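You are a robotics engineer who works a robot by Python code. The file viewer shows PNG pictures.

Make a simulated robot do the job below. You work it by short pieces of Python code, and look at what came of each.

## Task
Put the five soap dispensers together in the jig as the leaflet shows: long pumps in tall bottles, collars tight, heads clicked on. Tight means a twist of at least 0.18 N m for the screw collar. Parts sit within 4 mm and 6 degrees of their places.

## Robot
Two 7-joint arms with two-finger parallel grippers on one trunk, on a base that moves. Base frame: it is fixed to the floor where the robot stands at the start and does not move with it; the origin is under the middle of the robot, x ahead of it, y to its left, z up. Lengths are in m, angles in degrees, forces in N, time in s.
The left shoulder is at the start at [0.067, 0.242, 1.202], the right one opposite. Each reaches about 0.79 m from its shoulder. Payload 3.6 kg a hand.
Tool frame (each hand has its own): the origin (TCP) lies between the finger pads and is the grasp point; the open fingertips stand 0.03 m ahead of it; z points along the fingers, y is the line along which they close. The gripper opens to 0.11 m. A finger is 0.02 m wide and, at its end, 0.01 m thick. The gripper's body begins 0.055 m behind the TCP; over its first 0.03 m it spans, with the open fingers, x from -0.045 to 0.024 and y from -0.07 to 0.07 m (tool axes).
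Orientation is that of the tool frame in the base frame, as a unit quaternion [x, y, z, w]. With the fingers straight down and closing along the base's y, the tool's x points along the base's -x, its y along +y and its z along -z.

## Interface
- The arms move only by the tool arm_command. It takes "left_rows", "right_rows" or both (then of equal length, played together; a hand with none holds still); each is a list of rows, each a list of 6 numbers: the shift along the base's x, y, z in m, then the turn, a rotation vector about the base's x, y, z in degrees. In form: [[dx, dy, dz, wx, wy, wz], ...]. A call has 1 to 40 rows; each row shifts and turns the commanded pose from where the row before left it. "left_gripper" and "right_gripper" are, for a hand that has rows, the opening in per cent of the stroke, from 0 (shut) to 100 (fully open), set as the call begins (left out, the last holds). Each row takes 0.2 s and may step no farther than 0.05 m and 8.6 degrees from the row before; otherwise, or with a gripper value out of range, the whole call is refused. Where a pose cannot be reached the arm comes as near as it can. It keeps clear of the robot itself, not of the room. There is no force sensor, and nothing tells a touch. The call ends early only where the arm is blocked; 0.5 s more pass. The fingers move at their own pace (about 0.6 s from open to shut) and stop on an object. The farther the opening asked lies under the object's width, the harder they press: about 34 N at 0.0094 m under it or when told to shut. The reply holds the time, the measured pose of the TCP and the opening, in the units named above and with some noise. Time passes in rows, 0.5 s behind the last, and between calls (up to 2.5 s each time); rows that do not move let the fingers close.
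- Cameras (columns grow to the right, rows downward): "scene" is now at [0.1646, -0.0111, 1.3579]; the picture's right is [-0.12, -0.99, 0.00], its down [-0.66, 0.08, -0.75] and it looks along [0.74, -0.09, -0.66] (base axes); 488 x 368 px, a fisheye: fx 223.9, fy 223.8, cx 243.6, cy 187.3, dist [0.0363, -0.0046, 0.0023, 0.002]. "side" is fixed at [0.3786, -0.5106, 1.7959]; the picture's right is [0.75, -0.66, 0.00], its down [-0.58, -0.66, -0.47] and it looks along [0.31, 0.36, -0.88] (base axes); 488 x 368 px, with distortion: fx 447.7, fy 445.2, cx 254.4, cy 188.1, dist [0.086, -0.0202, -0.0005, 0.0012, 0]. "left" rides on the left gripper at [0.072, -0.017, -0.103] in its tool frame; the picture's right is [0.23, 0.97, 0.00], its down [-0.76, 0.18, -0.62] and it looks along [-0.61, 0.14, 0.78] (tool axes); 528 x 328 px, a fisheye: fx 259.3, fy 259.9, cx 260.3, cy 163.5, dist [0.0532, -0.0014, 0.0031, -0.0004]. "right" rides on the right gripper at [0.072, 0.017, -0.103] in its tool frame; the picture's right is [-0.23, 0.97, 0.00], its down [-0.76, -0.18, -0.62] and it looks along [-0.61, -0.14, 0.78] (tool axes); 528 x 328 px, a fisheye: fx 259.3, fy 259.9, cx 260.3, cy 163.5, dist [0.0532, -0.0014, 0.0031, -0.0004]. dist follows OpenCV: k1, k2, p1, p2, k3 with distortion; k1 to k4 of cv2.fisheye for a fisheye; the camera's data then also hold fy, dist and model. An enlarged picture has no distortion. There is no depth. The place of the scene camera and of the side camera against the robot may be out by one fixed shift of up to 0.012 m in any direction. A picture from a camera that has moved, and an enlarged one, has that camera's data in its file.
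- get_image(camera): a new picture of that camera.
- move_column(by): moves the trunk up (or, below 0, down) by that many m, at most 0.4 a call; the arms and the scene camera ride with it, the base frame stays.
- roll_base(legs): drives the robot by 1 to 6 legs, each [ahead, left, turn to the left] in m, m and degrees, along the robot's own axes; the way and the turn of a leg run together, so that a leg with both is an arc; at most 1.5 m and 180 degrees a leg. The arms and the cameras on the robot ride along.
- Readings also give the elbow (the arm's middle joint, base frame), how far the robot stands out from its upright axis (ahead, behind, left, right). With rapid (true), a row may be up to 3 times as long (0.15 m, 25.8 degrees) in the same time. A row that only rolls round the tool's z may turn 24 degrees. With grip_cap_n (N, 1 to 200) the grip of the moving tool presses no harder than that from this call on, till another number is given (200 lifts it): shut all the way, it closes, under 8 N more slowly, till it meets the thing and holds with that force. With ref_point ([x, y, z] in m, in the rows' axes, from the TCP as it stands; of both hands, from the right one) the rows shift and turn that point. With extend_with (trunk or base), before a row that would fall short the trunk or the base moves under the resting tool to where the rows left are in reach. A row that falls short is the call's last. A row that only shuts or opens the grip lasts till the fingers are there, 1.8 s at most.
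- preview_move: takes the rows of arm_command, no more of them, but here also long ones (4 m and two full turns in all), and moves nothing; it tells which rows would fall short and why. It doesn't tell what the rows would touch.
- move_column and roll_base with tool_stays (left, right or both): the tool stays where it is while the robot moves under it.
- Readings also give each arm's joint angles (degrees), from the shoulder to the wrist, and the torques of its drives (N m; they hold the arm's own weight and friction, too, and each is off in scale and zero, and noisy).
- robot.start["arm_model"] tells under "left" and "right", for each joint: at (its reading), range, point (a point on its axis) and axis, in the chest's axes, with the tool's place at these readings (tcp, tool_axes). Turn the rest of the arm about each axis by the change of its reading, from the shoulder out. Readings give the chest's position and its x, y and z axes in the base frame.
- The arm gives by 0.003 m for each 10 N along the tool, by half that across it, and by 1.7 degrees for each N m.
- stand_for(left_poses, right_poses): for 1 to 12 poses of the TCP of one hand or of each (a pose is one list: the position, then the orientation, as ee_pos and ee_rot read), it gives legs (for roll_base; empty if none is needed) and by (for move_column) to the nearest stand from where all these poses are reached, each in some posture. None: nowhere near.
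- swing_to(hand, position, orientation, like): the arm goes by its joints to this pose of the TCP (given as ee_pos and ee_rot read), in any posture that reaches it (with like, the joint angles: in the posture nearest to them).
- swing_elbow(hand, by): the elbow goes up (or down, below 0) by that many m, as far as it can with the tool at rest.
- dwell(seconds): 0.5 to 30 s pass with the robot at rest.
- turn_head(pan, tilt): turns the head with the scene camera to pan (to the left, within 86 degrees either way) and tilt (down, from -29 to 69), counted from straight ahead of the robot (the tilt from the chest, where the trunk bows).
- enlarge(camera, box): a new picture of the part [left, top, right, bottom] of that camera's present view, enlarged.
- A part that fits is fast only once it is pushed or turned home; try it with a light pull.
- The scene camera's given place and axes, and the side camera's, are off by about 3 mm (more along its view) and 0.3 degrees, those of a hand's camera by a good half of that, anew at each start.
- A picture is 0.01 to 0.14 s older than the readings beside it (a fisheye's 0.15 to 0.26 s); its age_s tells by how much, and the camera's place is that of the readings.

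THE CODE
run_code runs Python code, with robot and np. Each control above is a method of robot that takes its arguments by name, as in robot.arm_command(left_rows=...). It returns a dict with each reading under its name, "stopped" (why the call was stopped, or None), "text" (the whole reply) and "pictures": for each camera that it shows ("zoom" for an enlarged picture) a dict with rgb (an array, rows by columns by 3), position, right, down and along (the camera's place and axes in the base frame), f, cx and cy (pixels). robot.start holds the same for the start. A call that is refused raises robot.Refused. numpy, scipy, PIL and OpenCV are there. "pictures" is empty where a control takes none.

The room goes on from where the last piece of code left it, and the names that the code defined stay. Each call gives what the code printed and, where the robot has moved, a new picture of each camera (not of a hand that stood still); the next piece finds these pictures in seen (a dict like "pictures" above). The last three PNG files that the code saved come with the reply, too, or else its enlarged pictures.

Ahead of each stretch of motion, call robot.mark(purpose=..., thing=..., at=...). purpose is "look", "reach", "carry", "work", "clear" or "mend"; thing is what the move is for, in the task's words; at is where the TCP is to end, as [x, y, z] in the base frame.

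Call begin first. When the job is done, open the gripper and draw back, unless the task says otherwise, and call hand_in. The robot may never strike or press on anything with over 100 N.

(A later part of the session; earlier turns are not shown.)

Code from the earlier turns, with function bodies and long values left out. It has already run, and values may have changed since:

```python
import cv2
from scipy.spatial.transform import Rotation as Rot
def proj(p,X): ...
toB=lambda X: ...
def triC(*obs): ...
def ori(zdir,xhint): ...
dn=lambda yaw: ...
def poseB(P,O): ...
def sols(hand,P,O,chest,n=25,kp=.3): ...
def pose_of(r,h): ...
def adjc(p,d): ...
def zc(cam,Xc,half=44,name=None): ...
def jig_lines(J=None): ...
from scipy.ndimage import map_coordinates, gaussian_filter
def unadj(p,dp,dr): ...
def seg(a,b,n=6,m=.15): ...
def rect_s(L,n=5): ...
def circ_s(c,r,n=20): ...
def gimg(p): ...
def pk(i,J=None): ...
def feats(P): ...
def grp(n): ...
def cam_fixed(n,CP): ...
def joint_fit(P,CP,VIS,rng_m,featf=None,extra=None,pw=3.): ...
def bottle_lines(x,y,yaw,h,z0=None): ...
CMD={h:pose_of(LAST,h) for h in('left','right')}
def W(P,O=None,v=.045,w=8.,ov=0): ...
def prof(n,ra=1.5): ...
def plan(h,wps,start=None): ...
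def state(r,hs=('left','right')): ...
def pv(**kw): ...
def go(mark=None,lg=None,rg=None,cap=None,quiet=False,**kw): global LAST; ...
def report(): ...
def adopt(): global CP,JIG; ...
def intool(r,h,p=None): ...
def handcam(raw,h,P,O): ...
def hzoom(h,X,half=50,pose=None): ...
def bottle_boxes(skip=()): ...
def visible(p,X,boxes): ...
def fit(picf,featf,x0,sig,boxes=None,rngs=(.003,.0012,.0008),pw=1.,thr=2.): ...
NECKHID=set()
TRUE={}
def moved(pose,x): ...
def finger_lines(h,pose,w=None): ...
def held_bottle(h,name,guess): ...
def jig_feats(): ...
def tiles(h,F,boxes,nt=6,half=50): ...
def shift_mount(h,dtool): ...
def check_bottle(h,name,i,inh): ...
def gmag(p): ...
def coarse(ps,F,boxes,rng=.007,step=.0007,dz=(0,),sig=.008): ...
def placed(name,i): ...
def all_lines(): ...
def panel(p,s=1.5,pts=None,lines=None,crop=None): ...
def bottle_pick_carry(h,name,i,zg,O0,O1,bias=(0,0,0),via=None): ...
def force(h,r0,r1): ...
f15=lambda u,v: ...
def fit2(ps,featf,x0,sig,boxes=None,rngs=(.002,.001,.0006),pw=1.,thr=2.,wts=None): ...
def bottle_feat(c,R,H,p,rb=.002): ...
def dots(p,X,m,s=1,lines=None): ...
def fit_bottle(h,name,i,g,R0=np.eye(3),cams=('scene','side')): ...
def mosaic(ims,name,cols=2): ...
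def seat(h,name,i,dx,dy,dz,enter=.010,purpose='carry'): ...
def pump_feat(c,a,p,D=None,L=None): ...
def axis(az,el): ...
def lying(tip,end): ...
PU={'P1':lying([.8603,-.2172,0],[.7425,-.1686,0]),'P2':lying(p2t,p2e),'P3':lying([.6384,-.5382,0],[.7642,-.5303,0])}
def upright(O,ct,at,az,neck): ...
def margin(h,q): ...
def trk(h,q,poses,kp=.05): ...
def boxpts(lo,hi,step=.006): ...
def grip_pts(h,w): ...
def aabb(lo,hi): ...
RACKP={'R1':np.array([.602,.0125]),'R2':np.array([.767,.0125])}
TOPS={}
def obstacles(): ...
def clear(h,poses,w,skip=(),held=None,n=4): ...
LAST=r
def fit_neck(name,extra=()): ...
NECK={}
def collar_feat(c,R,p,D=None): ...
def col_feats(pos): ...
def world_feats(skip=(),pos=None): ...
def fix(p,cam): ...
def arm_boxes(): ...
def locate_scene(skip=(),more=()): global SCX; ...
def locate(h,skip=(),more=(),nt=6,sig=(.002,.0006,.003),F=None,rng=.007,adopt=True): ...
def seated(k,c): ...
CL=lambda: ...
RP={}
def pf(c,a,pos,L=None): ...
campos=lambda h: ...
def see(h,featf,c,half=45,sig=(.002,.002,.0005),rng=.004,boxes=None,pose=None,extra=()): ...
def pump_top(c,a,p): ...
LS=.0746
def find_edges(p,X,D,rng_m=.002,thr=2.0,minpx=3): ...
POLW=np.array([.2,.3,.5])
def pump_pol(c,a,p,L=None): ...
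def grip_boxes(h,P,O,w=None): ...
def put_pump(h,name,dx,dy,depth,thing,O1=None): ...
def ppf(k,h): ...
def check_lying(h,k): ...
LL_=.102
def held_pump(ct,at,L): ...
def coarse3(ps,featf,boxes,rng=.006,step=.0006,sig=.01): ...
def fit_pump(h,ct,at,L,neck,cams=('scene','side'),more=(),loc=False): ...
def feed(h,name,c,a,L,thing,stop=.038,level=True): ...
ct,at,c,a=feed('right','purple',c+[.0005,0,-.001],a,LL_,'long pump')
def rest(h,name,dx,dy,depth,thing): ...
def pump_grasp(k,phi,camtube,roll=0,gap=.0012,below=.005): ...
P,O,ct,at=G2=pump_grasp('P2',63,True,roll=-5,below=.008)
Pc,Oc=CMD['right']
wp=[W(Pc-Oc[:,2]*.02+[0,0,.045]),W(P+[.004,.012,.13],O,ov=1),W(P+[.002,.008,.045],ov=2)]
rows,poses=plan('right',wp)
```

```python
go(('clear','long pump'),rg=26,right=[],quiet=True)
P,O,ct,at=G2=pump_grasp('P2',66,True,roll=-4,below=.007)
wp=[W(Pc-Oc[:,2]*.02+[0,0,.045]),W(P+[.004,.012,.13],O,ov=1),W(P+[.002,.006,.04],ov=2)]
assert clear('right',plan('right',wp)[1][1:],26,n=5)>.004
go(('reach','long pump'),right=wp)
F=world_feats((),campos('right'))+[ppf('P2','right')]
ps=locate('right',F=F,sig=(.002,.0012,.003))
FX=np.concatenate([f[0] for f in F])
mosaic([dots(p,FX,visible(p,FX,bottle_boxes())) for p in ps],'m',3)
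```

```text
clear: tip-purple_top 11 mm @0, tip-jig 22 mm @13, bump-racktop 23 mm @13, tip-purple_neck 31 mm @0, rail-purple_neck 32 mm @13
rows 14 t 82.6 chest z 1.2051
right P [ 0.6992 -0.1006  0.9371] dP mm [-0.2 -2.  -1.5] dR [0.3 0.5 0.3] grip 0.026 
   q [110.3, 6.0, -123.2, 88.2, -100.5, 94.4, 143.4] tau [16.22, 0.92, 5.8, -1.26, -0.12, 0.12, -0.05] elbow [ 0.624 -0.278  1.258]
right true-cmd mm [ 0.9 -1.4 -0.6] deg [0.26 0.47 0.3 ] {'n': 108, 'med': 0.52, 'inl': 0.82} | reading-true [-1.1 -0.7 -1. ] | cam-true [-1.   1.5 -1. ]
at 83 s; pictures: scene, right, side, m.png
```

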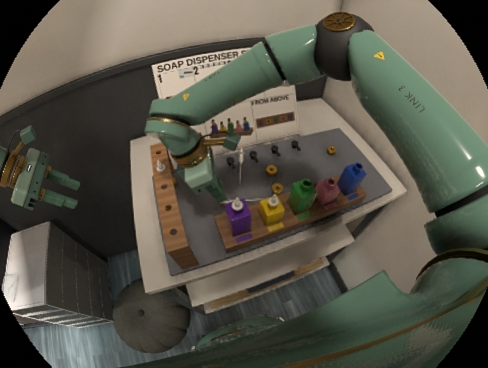

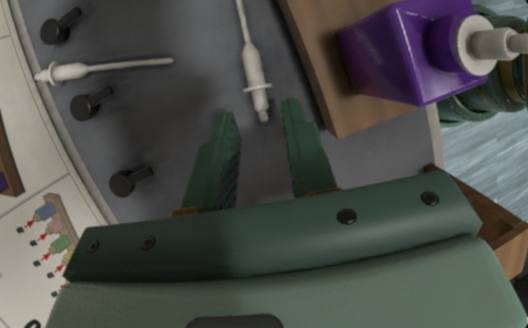

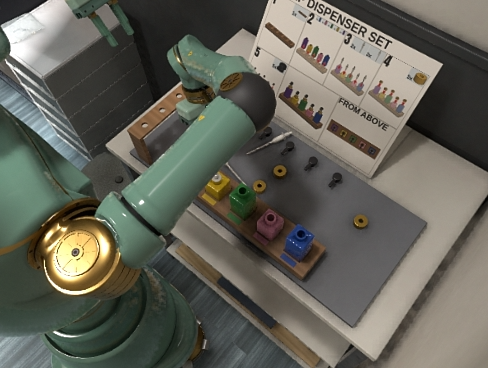

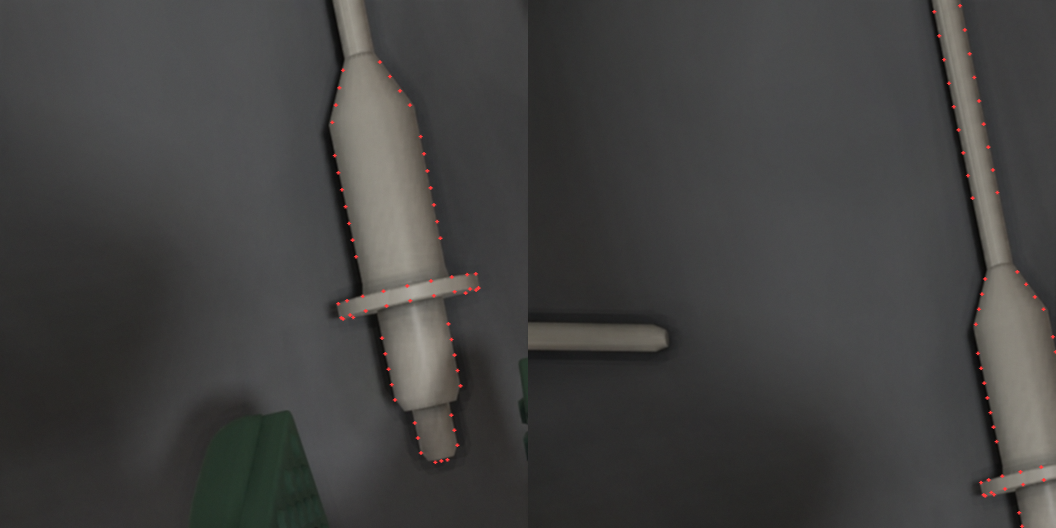

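```python
P,O,ct,at=G2
go(('reach','long pump'),rg=22,right=[W(P,O,v=.018)])
dx=check_lying('right','P2'); print(ct)
```

```text
rows 4 t 83.9 chest z 1.2051
right P [ 0.6966 -0.1034  0.8984] dP mm [-0.8  1.1 -0.2] dR [0.3 0.5 0.3] grip 0.0219 
   q [105.7, 5.7, -124.8, 87.1, -102.8, 90.9, 145.8] tau [16.13, -0.31, 5.47, -1.22, -0.07, 0.17, -0.09] elbow [ 0.629 -0.273  1.231]
seen shift mm [0.9 0.2 0.9] [(61, 0.38)]
pump in tool [ 0.0118 -0.0008  0.029 ]
[0.0118 0.     0.0301]
at 84 s; pictures: scene, right, side, m.png
```

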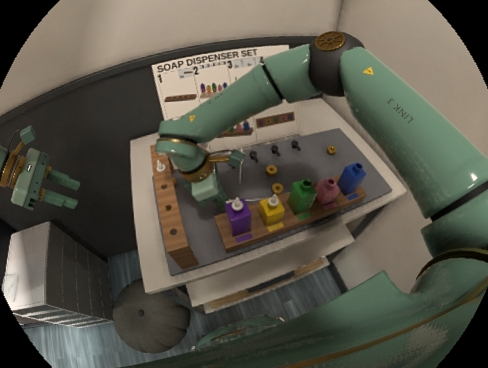

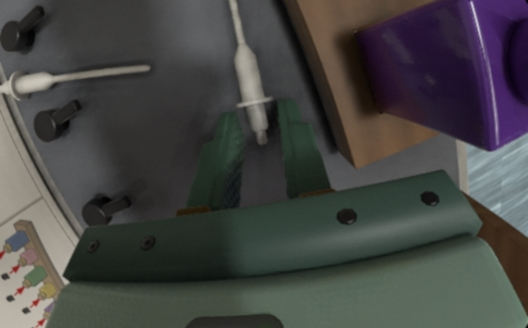

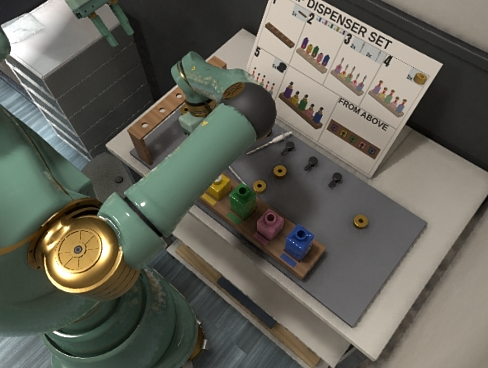

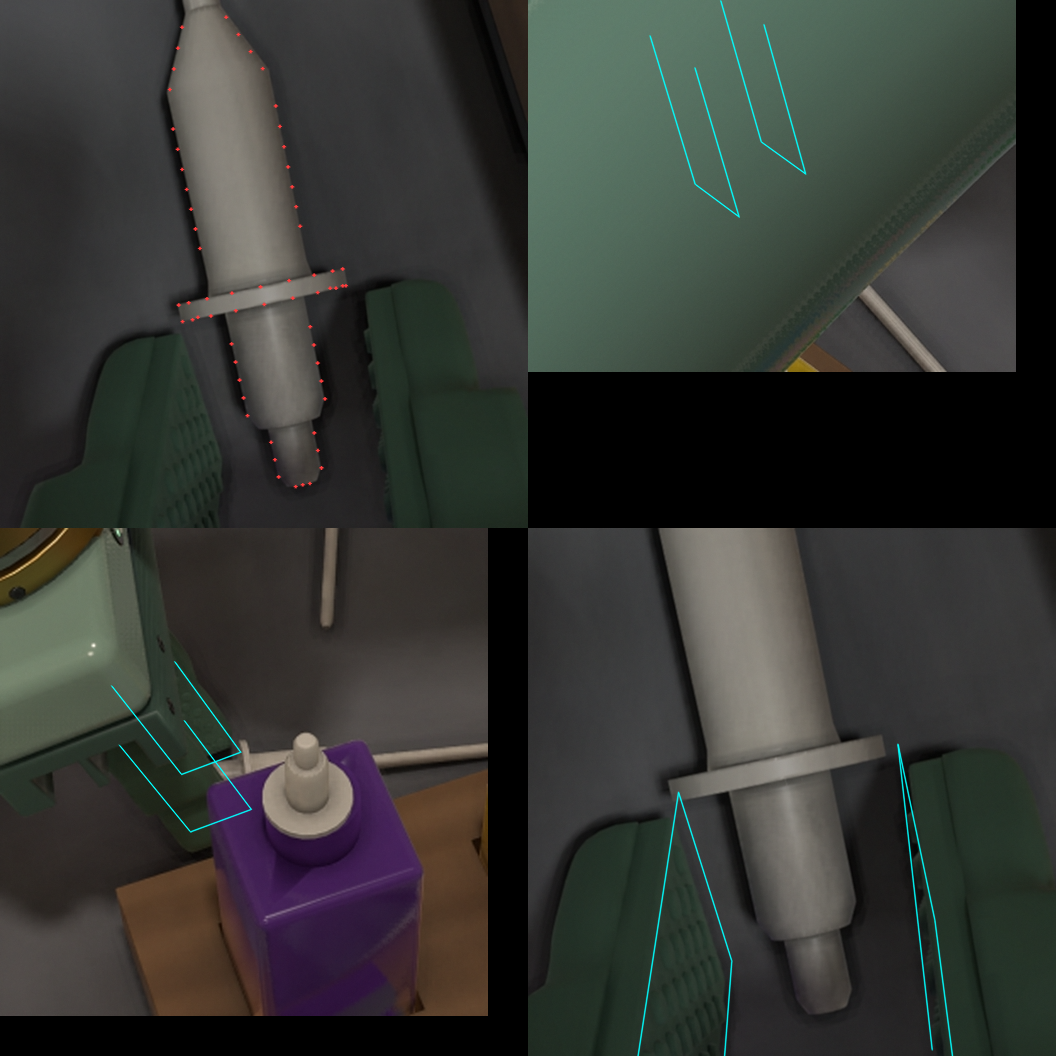

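```python
r=go(rg=3,right=[],quiet=True); print(r['right_grip_width'])
P,O=CMD['right']; a=axis(*PU['P2'][3:]); c=PU['P2'][:3]+dx; ct=(c-P)@O; ct[1]=0; at=a@O
P1_,O1=upright(O,ct,at,70,NECK['green']+[0,0,LL_+.008])
wp=[W(P+[.004,.004,.17]),W(P1_+[0,0,.014],O1,ov=2),W(P1_,v=.012)]
rows,poses=plan('right',wp); print(len(rows))
cl=clear('right',poses[1:],10,held=held_pump(ct,at,LL_),n=5); r=pv(right=wp+[W(P1_-[0,0,.11])])
if cl>.005 and r['text'].startswith('every'):
    go(('carry','long pump'),right=wp)
    c,a=fit_pump('right',ct,at,LL_,NECK['green'])
```

```text
0.0088
19
clear: held-green_neck 7 mm @12, rail-purple 13 mm @0, held-mat 13 mm @0, tip-mat 14 mm @0, held-colB 15 mm @0
every row is in reach
rows 19 t 89.4 chest z 1.2034
right P [ 0.6046 -0.2876  1.1143] dP mm [-0.9  1.7 -1.9] dR [ 0.  -0.4  0.3] grip 0.0088 
   q [112.8, 101.6, -105.4, 132.6, -53.1, 53.5, 103.7] tau [5.04, -4.1, 6.3, 0.22, 0.44, -0.14, 0.0] elbow [ 0.282 -0.576  1.186]
scene [ 0.  -0.1 -0.1] [ 0.1  -0.04 -0.01] {'n': 522, 'med': 0.23, 'inl': 0.99}
flange-neck mm [ -1.    3.4 110.5] end-neck mm [-0.6  2.7  8.5] coarse [-0.6  3.  -0. ] shift [-1.   3.4  0.5] tilt [ 0.2 -0.4] [(77, 0.29), (9, 0.62)]
at 89 s; pictures: scene, right, side, m.png
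```

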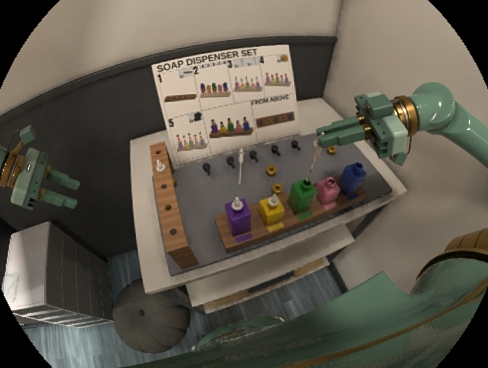

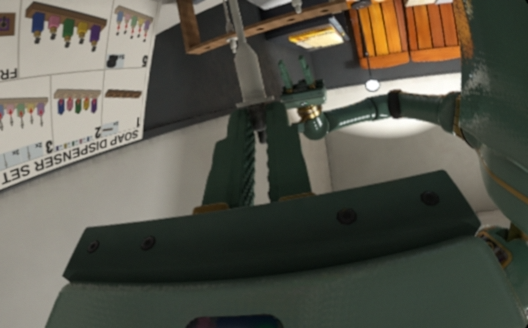

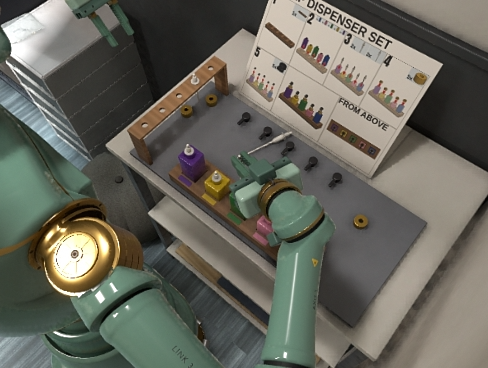

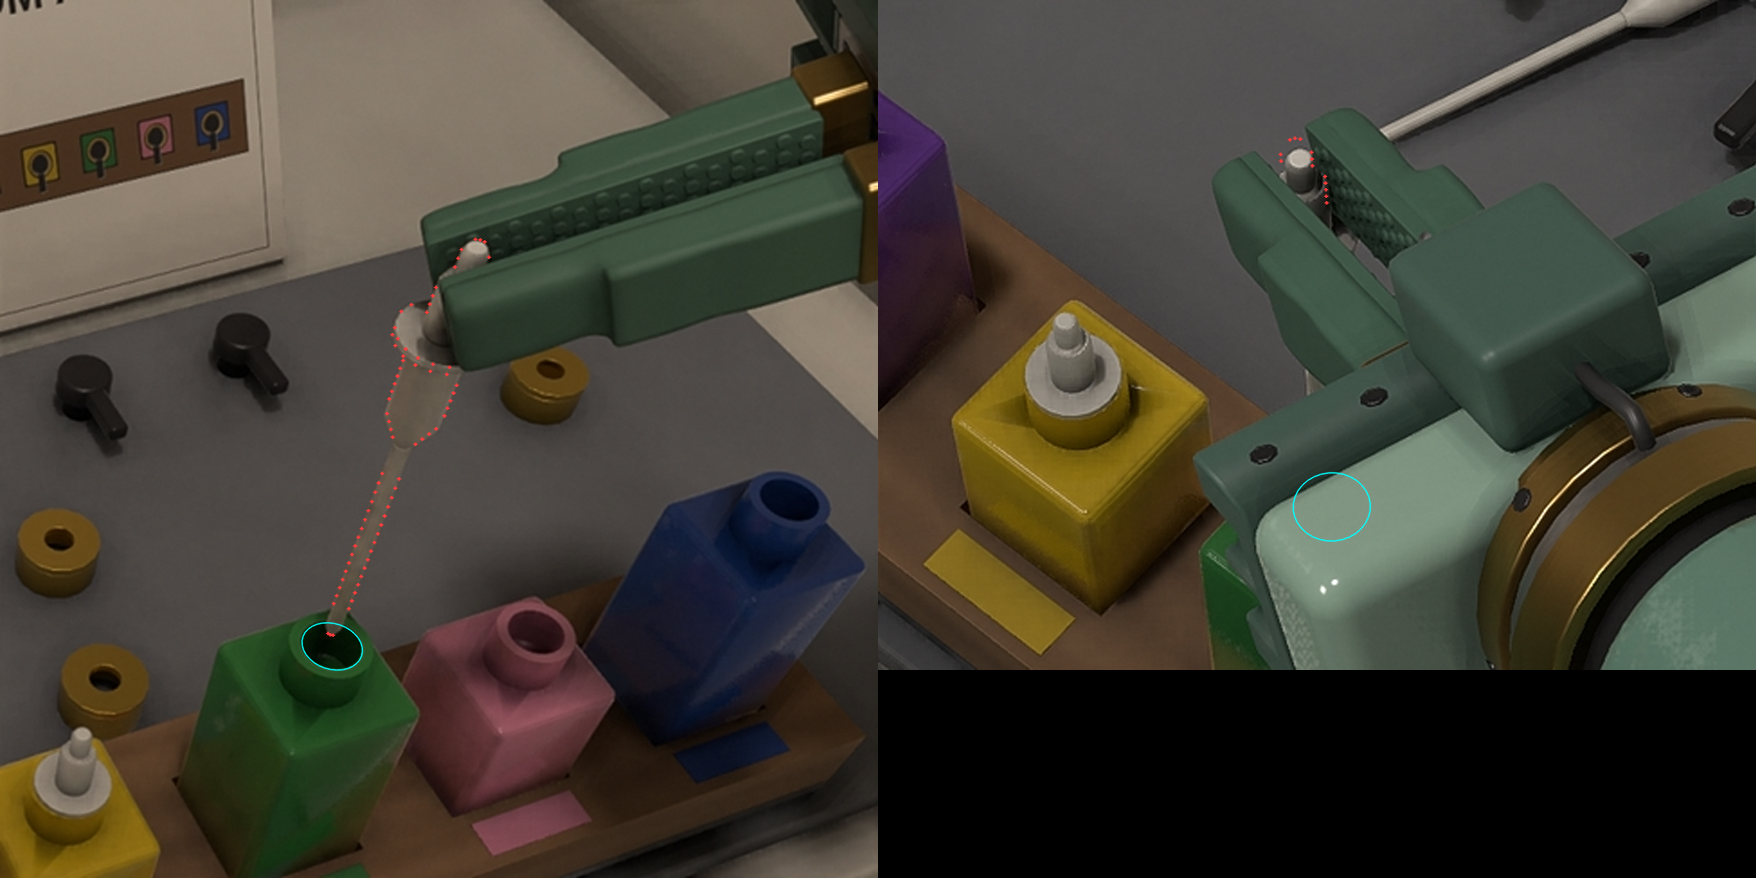

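```python
P,O=CMD['right']; c0=P+O@ct; a0=O@at
def stem_top(c,a,cams=('scene','side')):
    """centre of the stem's flat top, as the brightest blob near its expected place"""
    X=c+a*(-.025); obs=[]; ims=[]
    for cam in cams:
        p=zc(cam,X,20); q=proj(p,toB(X))[0]; s=p['f']/np.linalg.norm(toB(X)-p['position'])*.001
        lum=gaussian_filter(np.asarray(p['rgb']).astype(float)@POLW,1.1*s); yy,xx=np.mgrid[:lum.shape[0],:lum.shape[1]]
        m=np.hypot(xx-q[0],yy-q[1])<4.5*s; v,u=np.unravel_index(np.argmax(lum*m),lum.shape); obs.append((p,u,v))
        im=panel(p,1); cv2.circle(im,(int(u),int(v)),2,(255,0,0),-1); ims.append(im)
    X,e=triC(*obs); mosaic(ims,'m',2); return X,e
X,e=stem_top(c,a); print(X,e,'flange-neck',(X+a*.025-NECK['green'])*1000)
```

```text
[ 0.6119 -0.266   1.1174] [0.0007, 0.0007] flange-neck [ -0.8724   2.704  108.7954]
at 89 s; pictures: m.png
```

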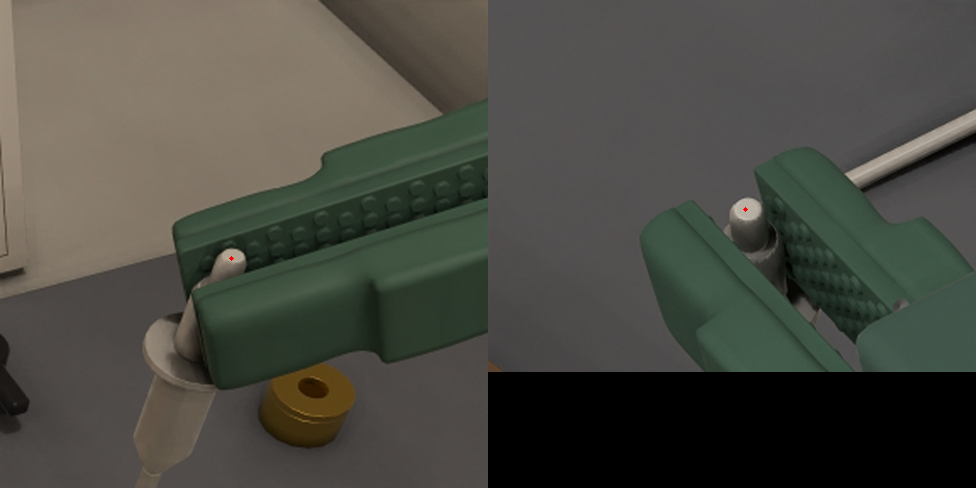

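```python
c=X+a*.025
ct,at,c,a=feed('right','green',c,a,LL_,'long pump')
import shutil; shutil.copy('m.png','m2.png')
X,e=stem_top(c,a); print(e,'flange-neck',(X+[0,0,-.025]-NECK['green'])*1000); state(LAST,['right'])
```

```text
scene [-0.1  0.2 -0.2] [ 0.15 -0.04 -0.02] {'n': 439, 'med': 0.21, 'inl': 0.99}
flange-neck mm [-0.   1.4 38.2] end-neck mm [ -1.4   3.2 -63.8] coarse [ 0.6  0.6 -0. ] shift [-0.   1.4  0.2] tilt [-0.8  1. ] [(42, 0.33), (13, 1.02)]
[0.0, 0.0] flange-neck [ 0.6844  0.7055 37.4448]
right P [ 0.6048 -0.2912  1.0447] dP mm [-1.6  1.  -0.6] dR [ 0.1 -0.2  0.2] grip 0.0088 
   q [110.7, 99.8, -119.3, 129.4, -47.8, 45.9, 89.5] tau [4.94, -2.83, 6.32, 1.82, 0.42, 0.06, -0.01] elbow [ 0.292 -0.575  1.179]
at 91 s; pictures: scene, right, side, m2.png, m.png
```

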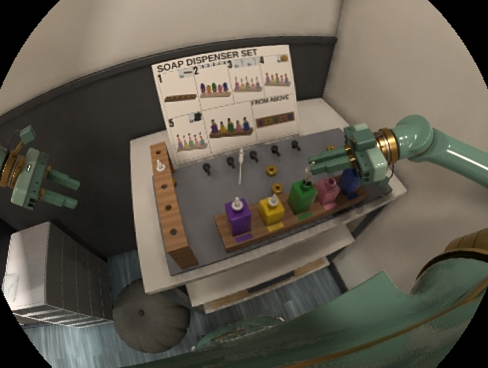

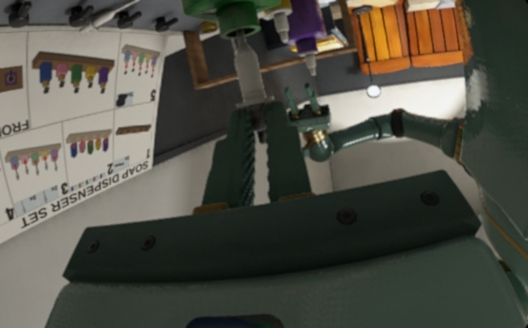

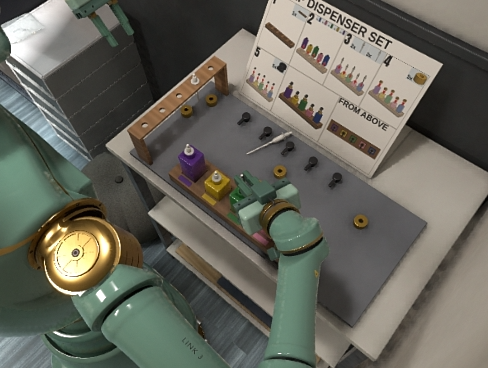

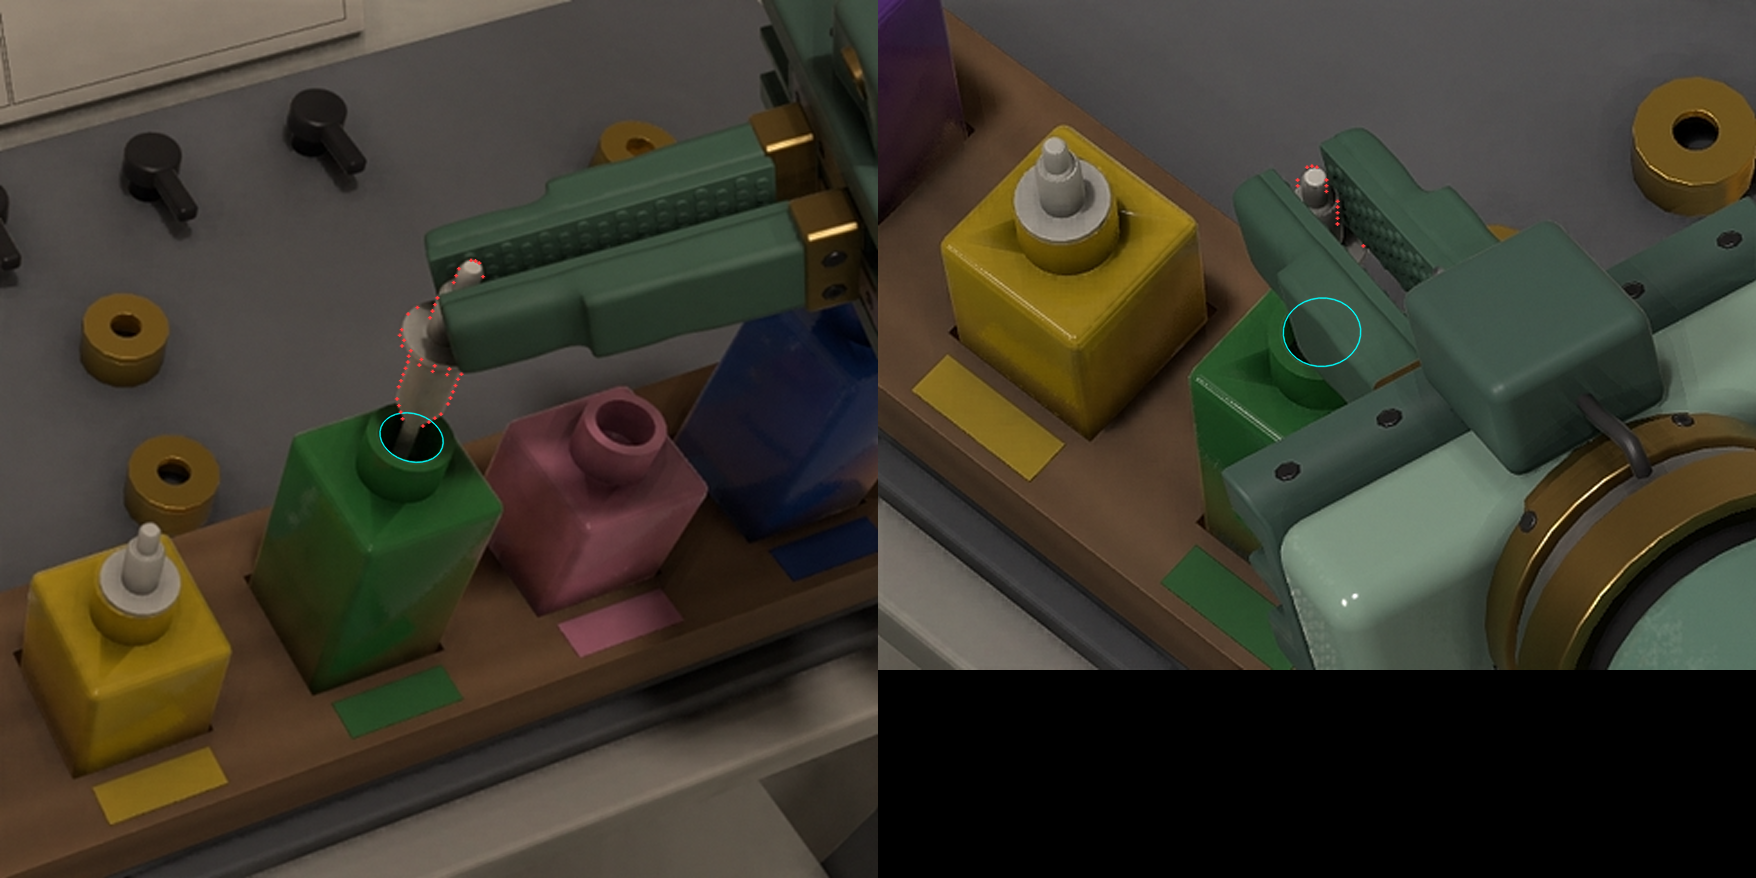

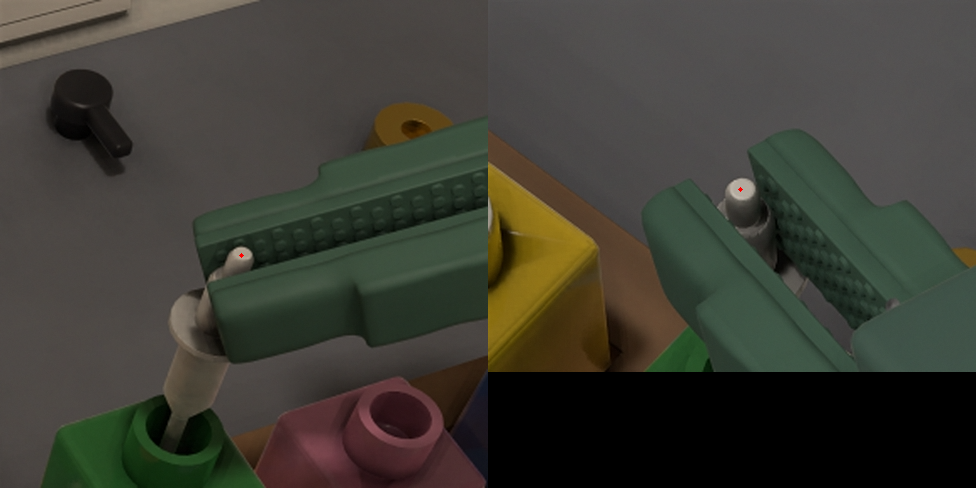

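```python
rest('right','green',-.0003,-.001,.0384,'long pump')
```

```text
rows 4 t 91.9 chest z 1.2047
right P [ 0.604  -0.2929  1.0059] dP mm [-2.1  0.3 -1. ] dR [ 0.3 -0.4  0.3] grip 0.0088 
   q [108.1, 97.3, -125.3, 126.5, -41.2, 41.7, 78.8] tau [4.39, -3.65, 4.37, 1.29, 0.08, 0.13, -0.01] elbow [ 0.3   -0.577  1.184]
moved [-0.0008 -0.0017 -0.0388] F [ 0.6 -1.   3.9]
at 92 s; pictures: scene, right, side, m.png
```

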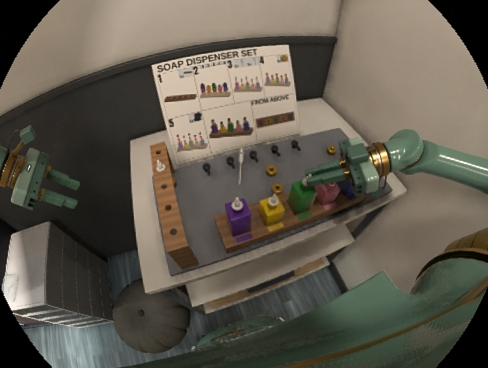

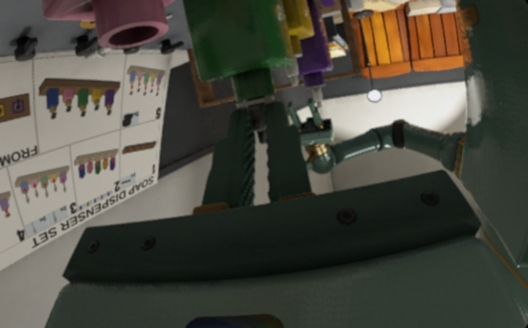

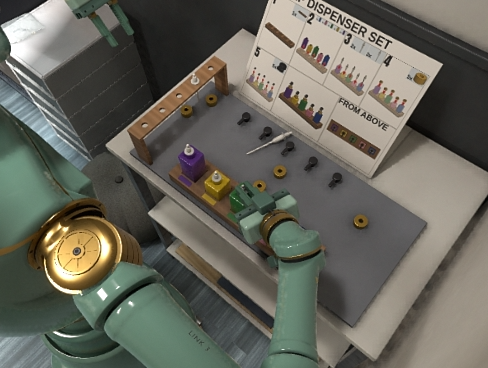

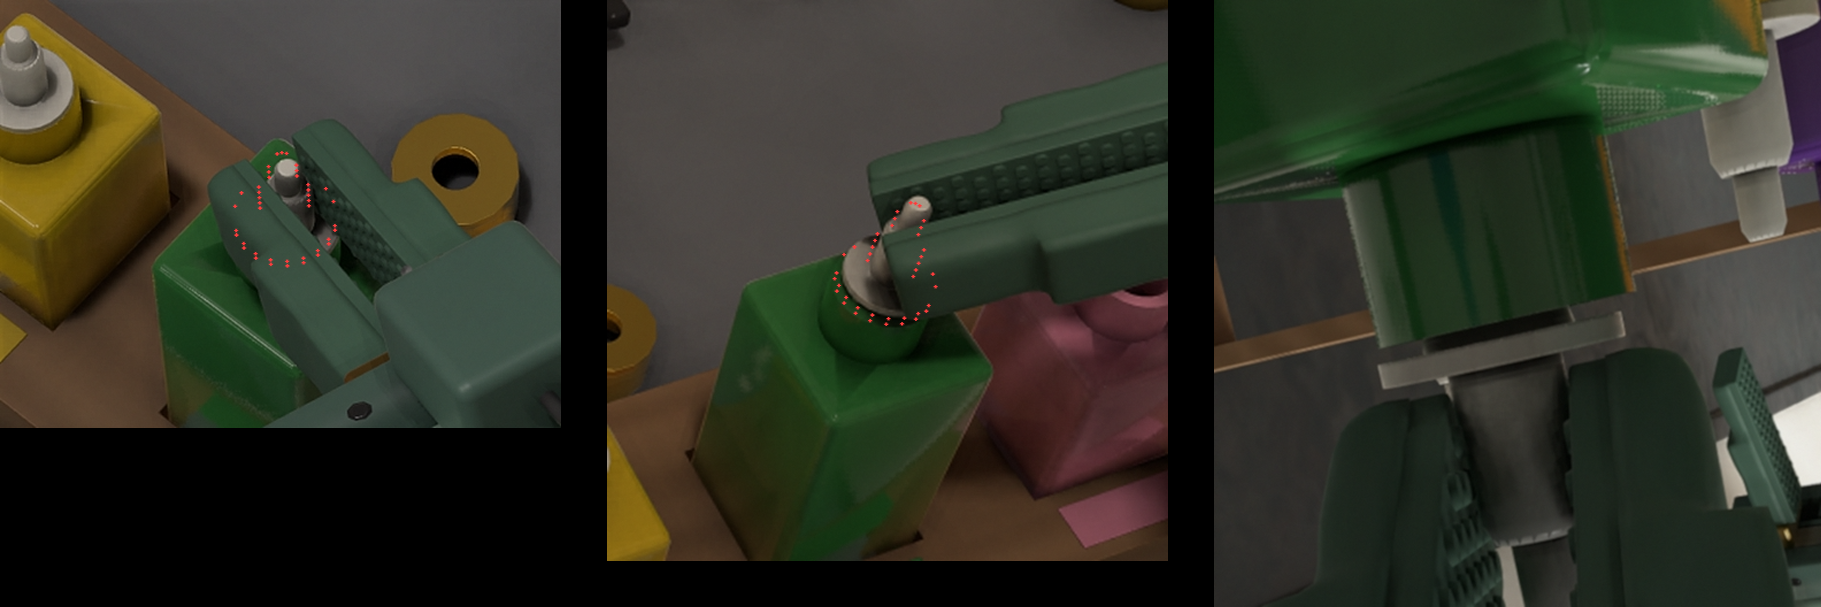

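```python
P,O=CMD['right']; r0=LAST
go(('work','long pump'),right=[W(P+[0,.0011,-.0022])]); print('F',force('right',r0,LAST))
def look_pump(h,name):
    n=NECK[name]; ps=[zc('side',n,28),zc('scene',n,26)]; r=hzoom(h,n,44)
    mosaic([dots(p,*pump_top(n,np.array([0,0,-1.]),p)[::2],s=1.15) for p in ps]+([panel(handcam(r,h,*CMD[h]),1.15)] if r else []),'m',3)
look_pump('right','green')
```

```text
rows 1 t 92.3 chest z 1.2048
right P [ 0.6038 -0.2925  1.0059] dP mm [-2.3 -0.4  1.2] dR [ 0.4 -0.6  0.2] grip 0.0088 
   q [108.1, 97.2, -125.4, 126.6, -40.9, 41.5, 78.6] tau [2.65, -2.85, 3.44, 1.44, -0.42, 0.02, -0.06] elbow [ 0.301 -0.576  1.182]
F [ 0.3 -0.4  4.6]
at 92 s; pictures: scene, side, m.png
```

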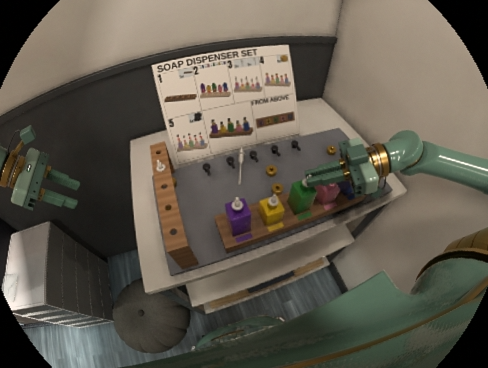

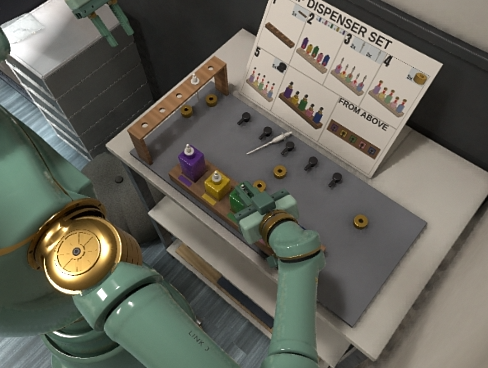

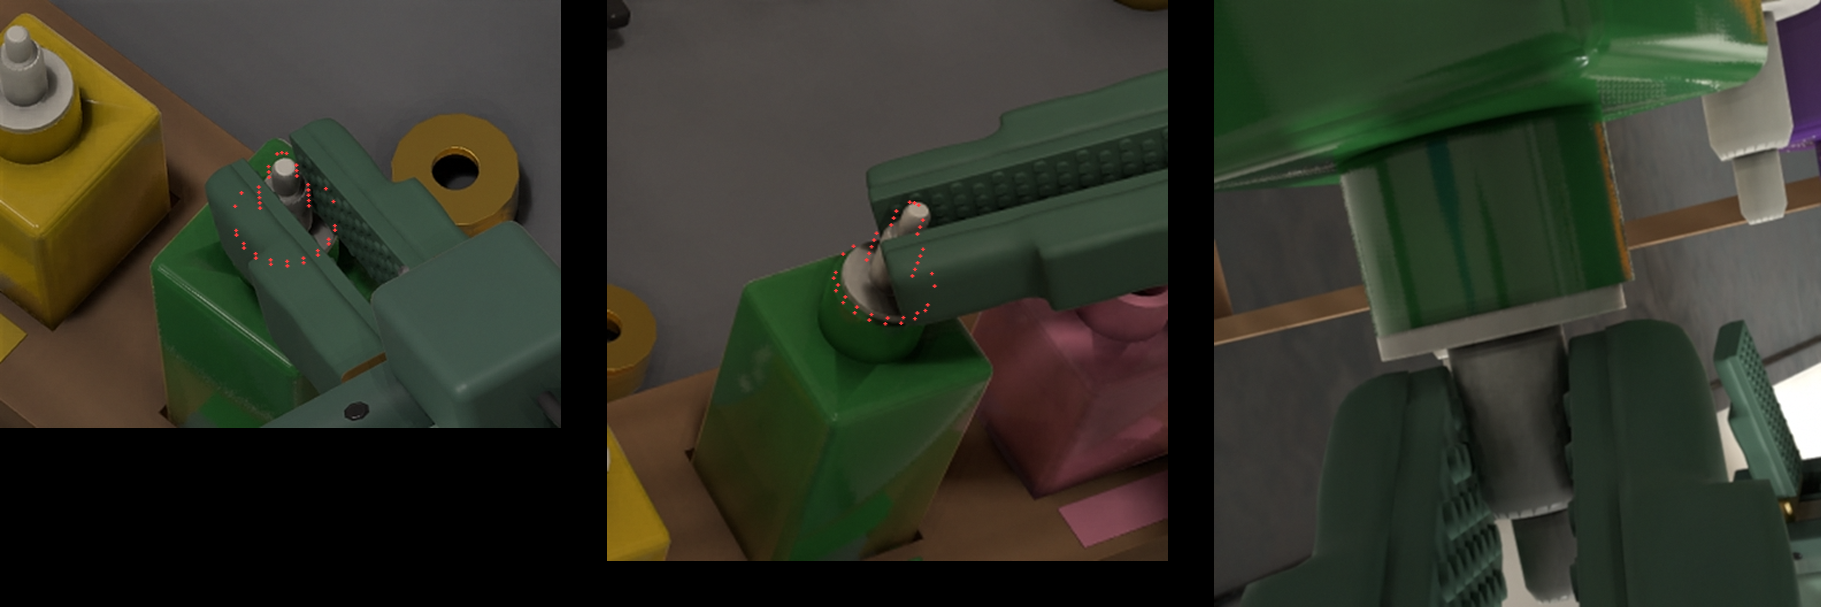

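```python
TOPS['green']=(.005,.0255); NECKHID.add('green')
Pc,Oc=CMD['right']; c=RP['R2']
wp=[W(Pc-Oc[:,2]*.012+[0,0,.06]),W([c[0],c[1],1.08],dn(-180),ov=1),W([c[0],c[1],1.052],ov=2,v=.02)]
cl=clear('right',plan('right',wp)[1][1:],26,n=5); r=pv(right=wp+[W([c[0],c[1],1.012]),W([c[0],c[1],1.125])])
assert cl>.004 and r['text'].startswith('every')
go(('clear','long pump'),rg=26,right=[],quiet=True)
go(('reach','short pump'),right=wp)
F=world_feats((),campos('right'))+[pf(c,[0,0,-1],campos('right'),LS)]
ps=locate('right',F=F,sig=(.002,.001,.003))
dx,im=see('right',lambda x,p:pump_top(c+x,np.array([0,0,-1.]),p),c+[0,0,.01],pose=TRUE['right']); c1=c+dx
mosaic([im]+[panel(p,1,lines=all_lines()+CL()) for p in ps[:2]],'m',3)
```

```text
clear: tip-green_top 10 mm @0, tip-R2 20 mm @18, finger-green_top 31 mm @0, tip-green_neck 32 mm @0, cam-blue 37 mm @0
every row is in reach
rows 19 t 98.0 chest z 1.2051
right P [0.7664 0.0107 1.0526] dP mm [-1.2 -0.1  0.6] dR [-0.3  0.1  0.4] grip 0.0258 
   q [118.8, -2.9, -116.0, 68.4, -85.7, 89.5, 35.0] tau [17.56, 2.27, 5.2, -3.02, -0.04, 0.03, -0.11] elbow [ 0.608 -0.226  1.305]
right true-cmd mm [0.3 1.2 0.6] deg [-0.26 -0.13  0.26] {'n': 123, 'med': 0.38, 'inl': 0.91} | reading-true [-1.5 -1.2 -0. ] | cam-true [-0.9  0.5 -0.3]
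seen shift mm [-0.1 -0.  -0.2] [(41, 0.36)]
at 98 s; pictures: scene, right, side, m.png
```

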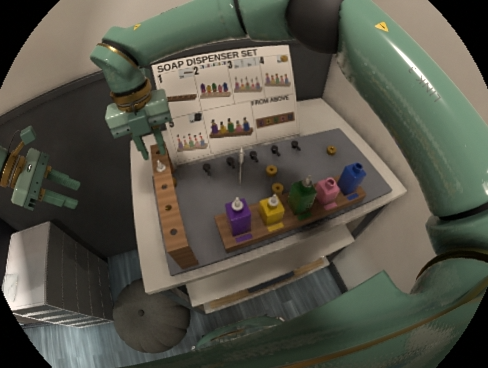

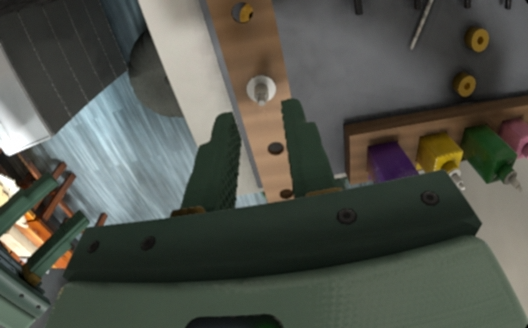

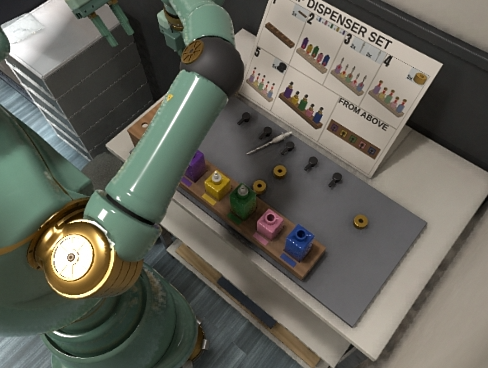

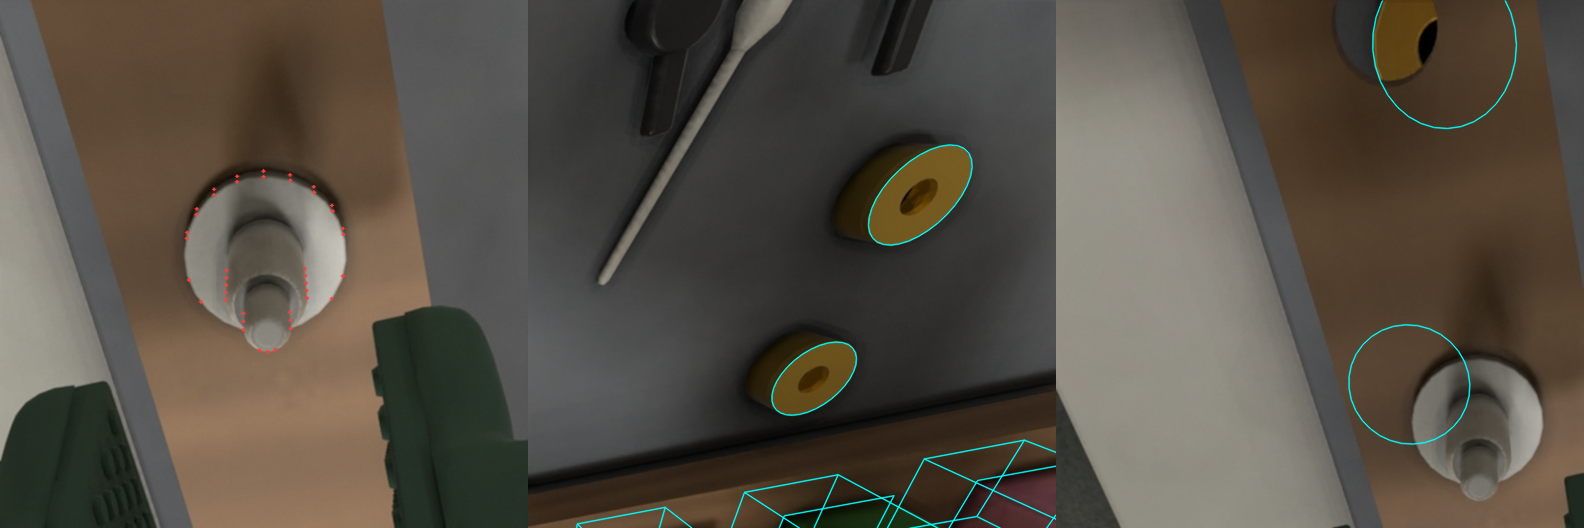

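```python
go(('reach','short pump'),right=[W([c1[0],c1[1],c1[2]+.0338],v=.02)],quiet=True)
dx,im=see('right',lambda x,p:pump_top(c1+x,np.array([0,0,-1.]),p),c1+[0,0,.01])
assert np.abs(dx).max()<.0025
P,O=CMD['right']; ct=(c1+dx-P)@O; ct[1]=0; at=np.array([0,0,1.])
r=go(rg=3,right=[],quiet=True); print(r['right_grip_width'],ct)
RACKP.pop('R2')
T=NECK['pink']+[0,0,LS+.008]-O@ct
wp=[W(P+[0,0,.03],v=.02),W(P+[0,0,.1],ov=1),W([T[0]-.003,T[1],P[2]+.1],ov=1),W(T,v=.02,ov=1)]
cl=clear('right',plan('right',wp)[1][4:],10,held=held_pump(ct,at,LS)); r=pv(right=wp); assert cl>.005
go(('carry','short pump'),right=wp)
c,a=fit_pump('right',ct,at,LS,NECK['pink'],loc=True)
```

```text
seen shift mm [-0.1  0.5  0. ] [(41, 0.44)]
0.009 [-0.0001  0.      0.0338]
clear: held-pink_neck 8 mm @16, held-racktop 17 mm @0, held-green_top 21 mm @10, held-green_neck 23 mm @10
every row is in reach
rows 20 t 104.4 chest z 1.2065
right P [ 0.6102 -0.3455  1.0715] dP mm [-2.6 -1.  -0.5] dR [-0.3  0.3  0.4] grip 0.009 
   q [138.3, 72.8, -123.4, 129.3, -111.4, 106.6, 18.2] tau [8.93, -6.35, 6.13, -1.34, -0.1, -0.06, -0.03] elbow [ 0.411 -0.555  1.269]
right true-cmd mm [-1.3 -0.1 -0.8] deg [-0.47  0.12  0.19] {'n': 118, 'med': 0.43, 'inl': 0.97} | reading-true [-1.3 -0.8  0.3] | cam-true [-1.8 -0.5 -1.4]
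scene [-0.3 -0.5  0.2] [ 0.08 -0.03 -0.02] {'n': 471, 'med': 0.2, 'inl': 0.99}
flange-neck mm [-1.1 -1.  82.4] end-neck mm [-1.4 -1.   7.8] coarse [-0.  -0.6 -0. ] shift [ 0.2 -0.8  0.6] tilt [-0.2  0. ] [(59, 0.44)]
at 104 s; pictures: scene, right, side, m.png
```

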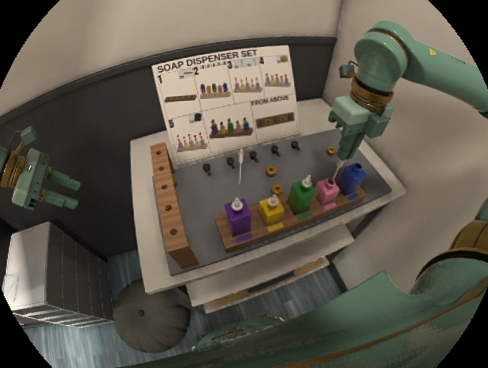

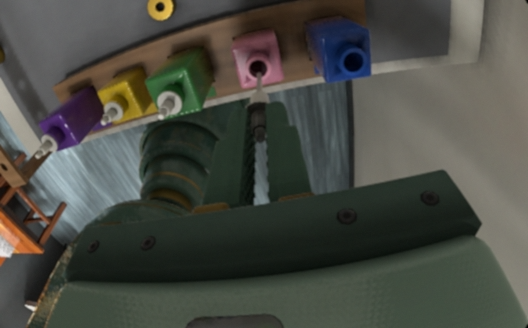

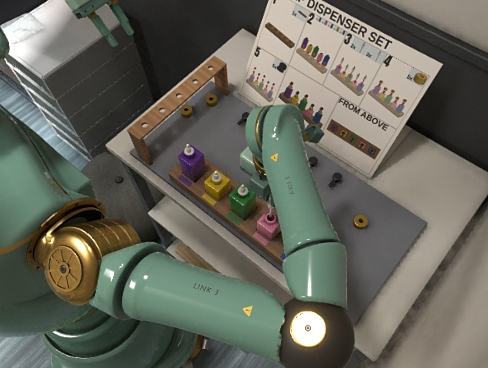

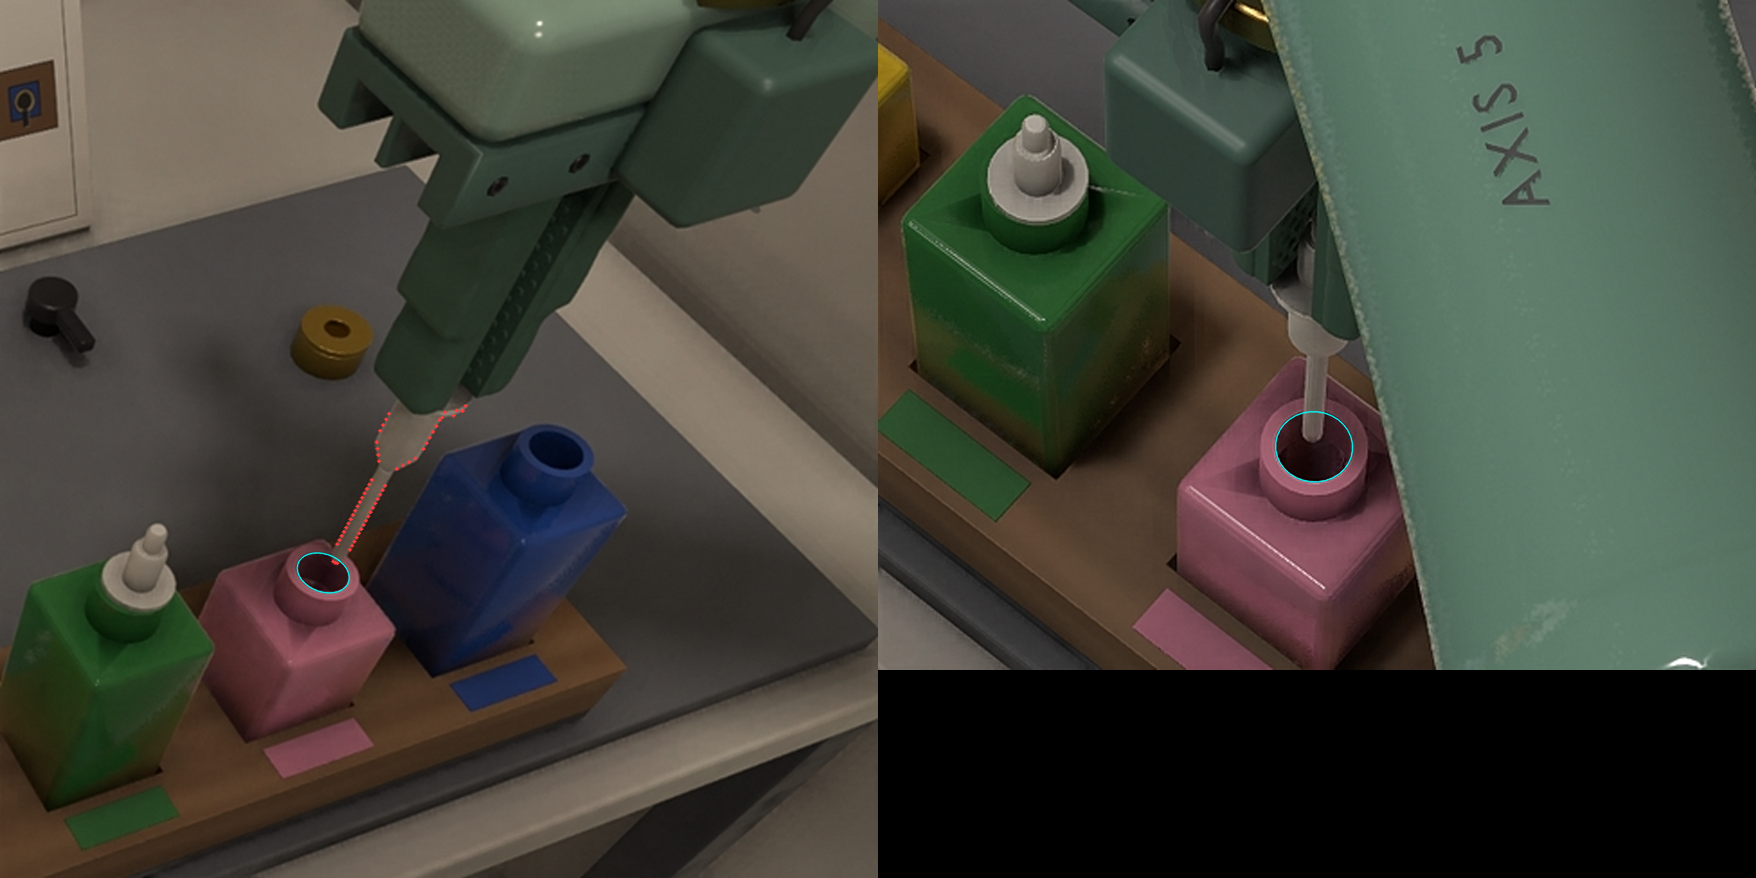

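```python
put_pump('right','pink',.0012,.0014,.0838,'short pump'); look_pump('right','pink')
```

```text
in: moved [ 0.0016  0.0016 -0.0729] F [ 0.2  0.2 -0.6]
rows 2 t 106.4 chest z 1.2056
right P [ 0.6139 -0.3434  0.9883] dP mm [ 1.2 -0.1  0.9] dR [-0.3  0.3  0.4] grip 0.009 
   q [123.9, 72.3, -124.9, 129.7, -118.1, 93.2, 26.3] tau [8.94, -4.09, 5.71, 0.23, -0.04, 0.06, 0.0] elbow [ 0.427 -0.556  1.242]
moved [ 0.0038  0.0021 -0.0832] F [1.  0.2 0.5]
at 106 s; pictures: scene, right, side, m.png
```

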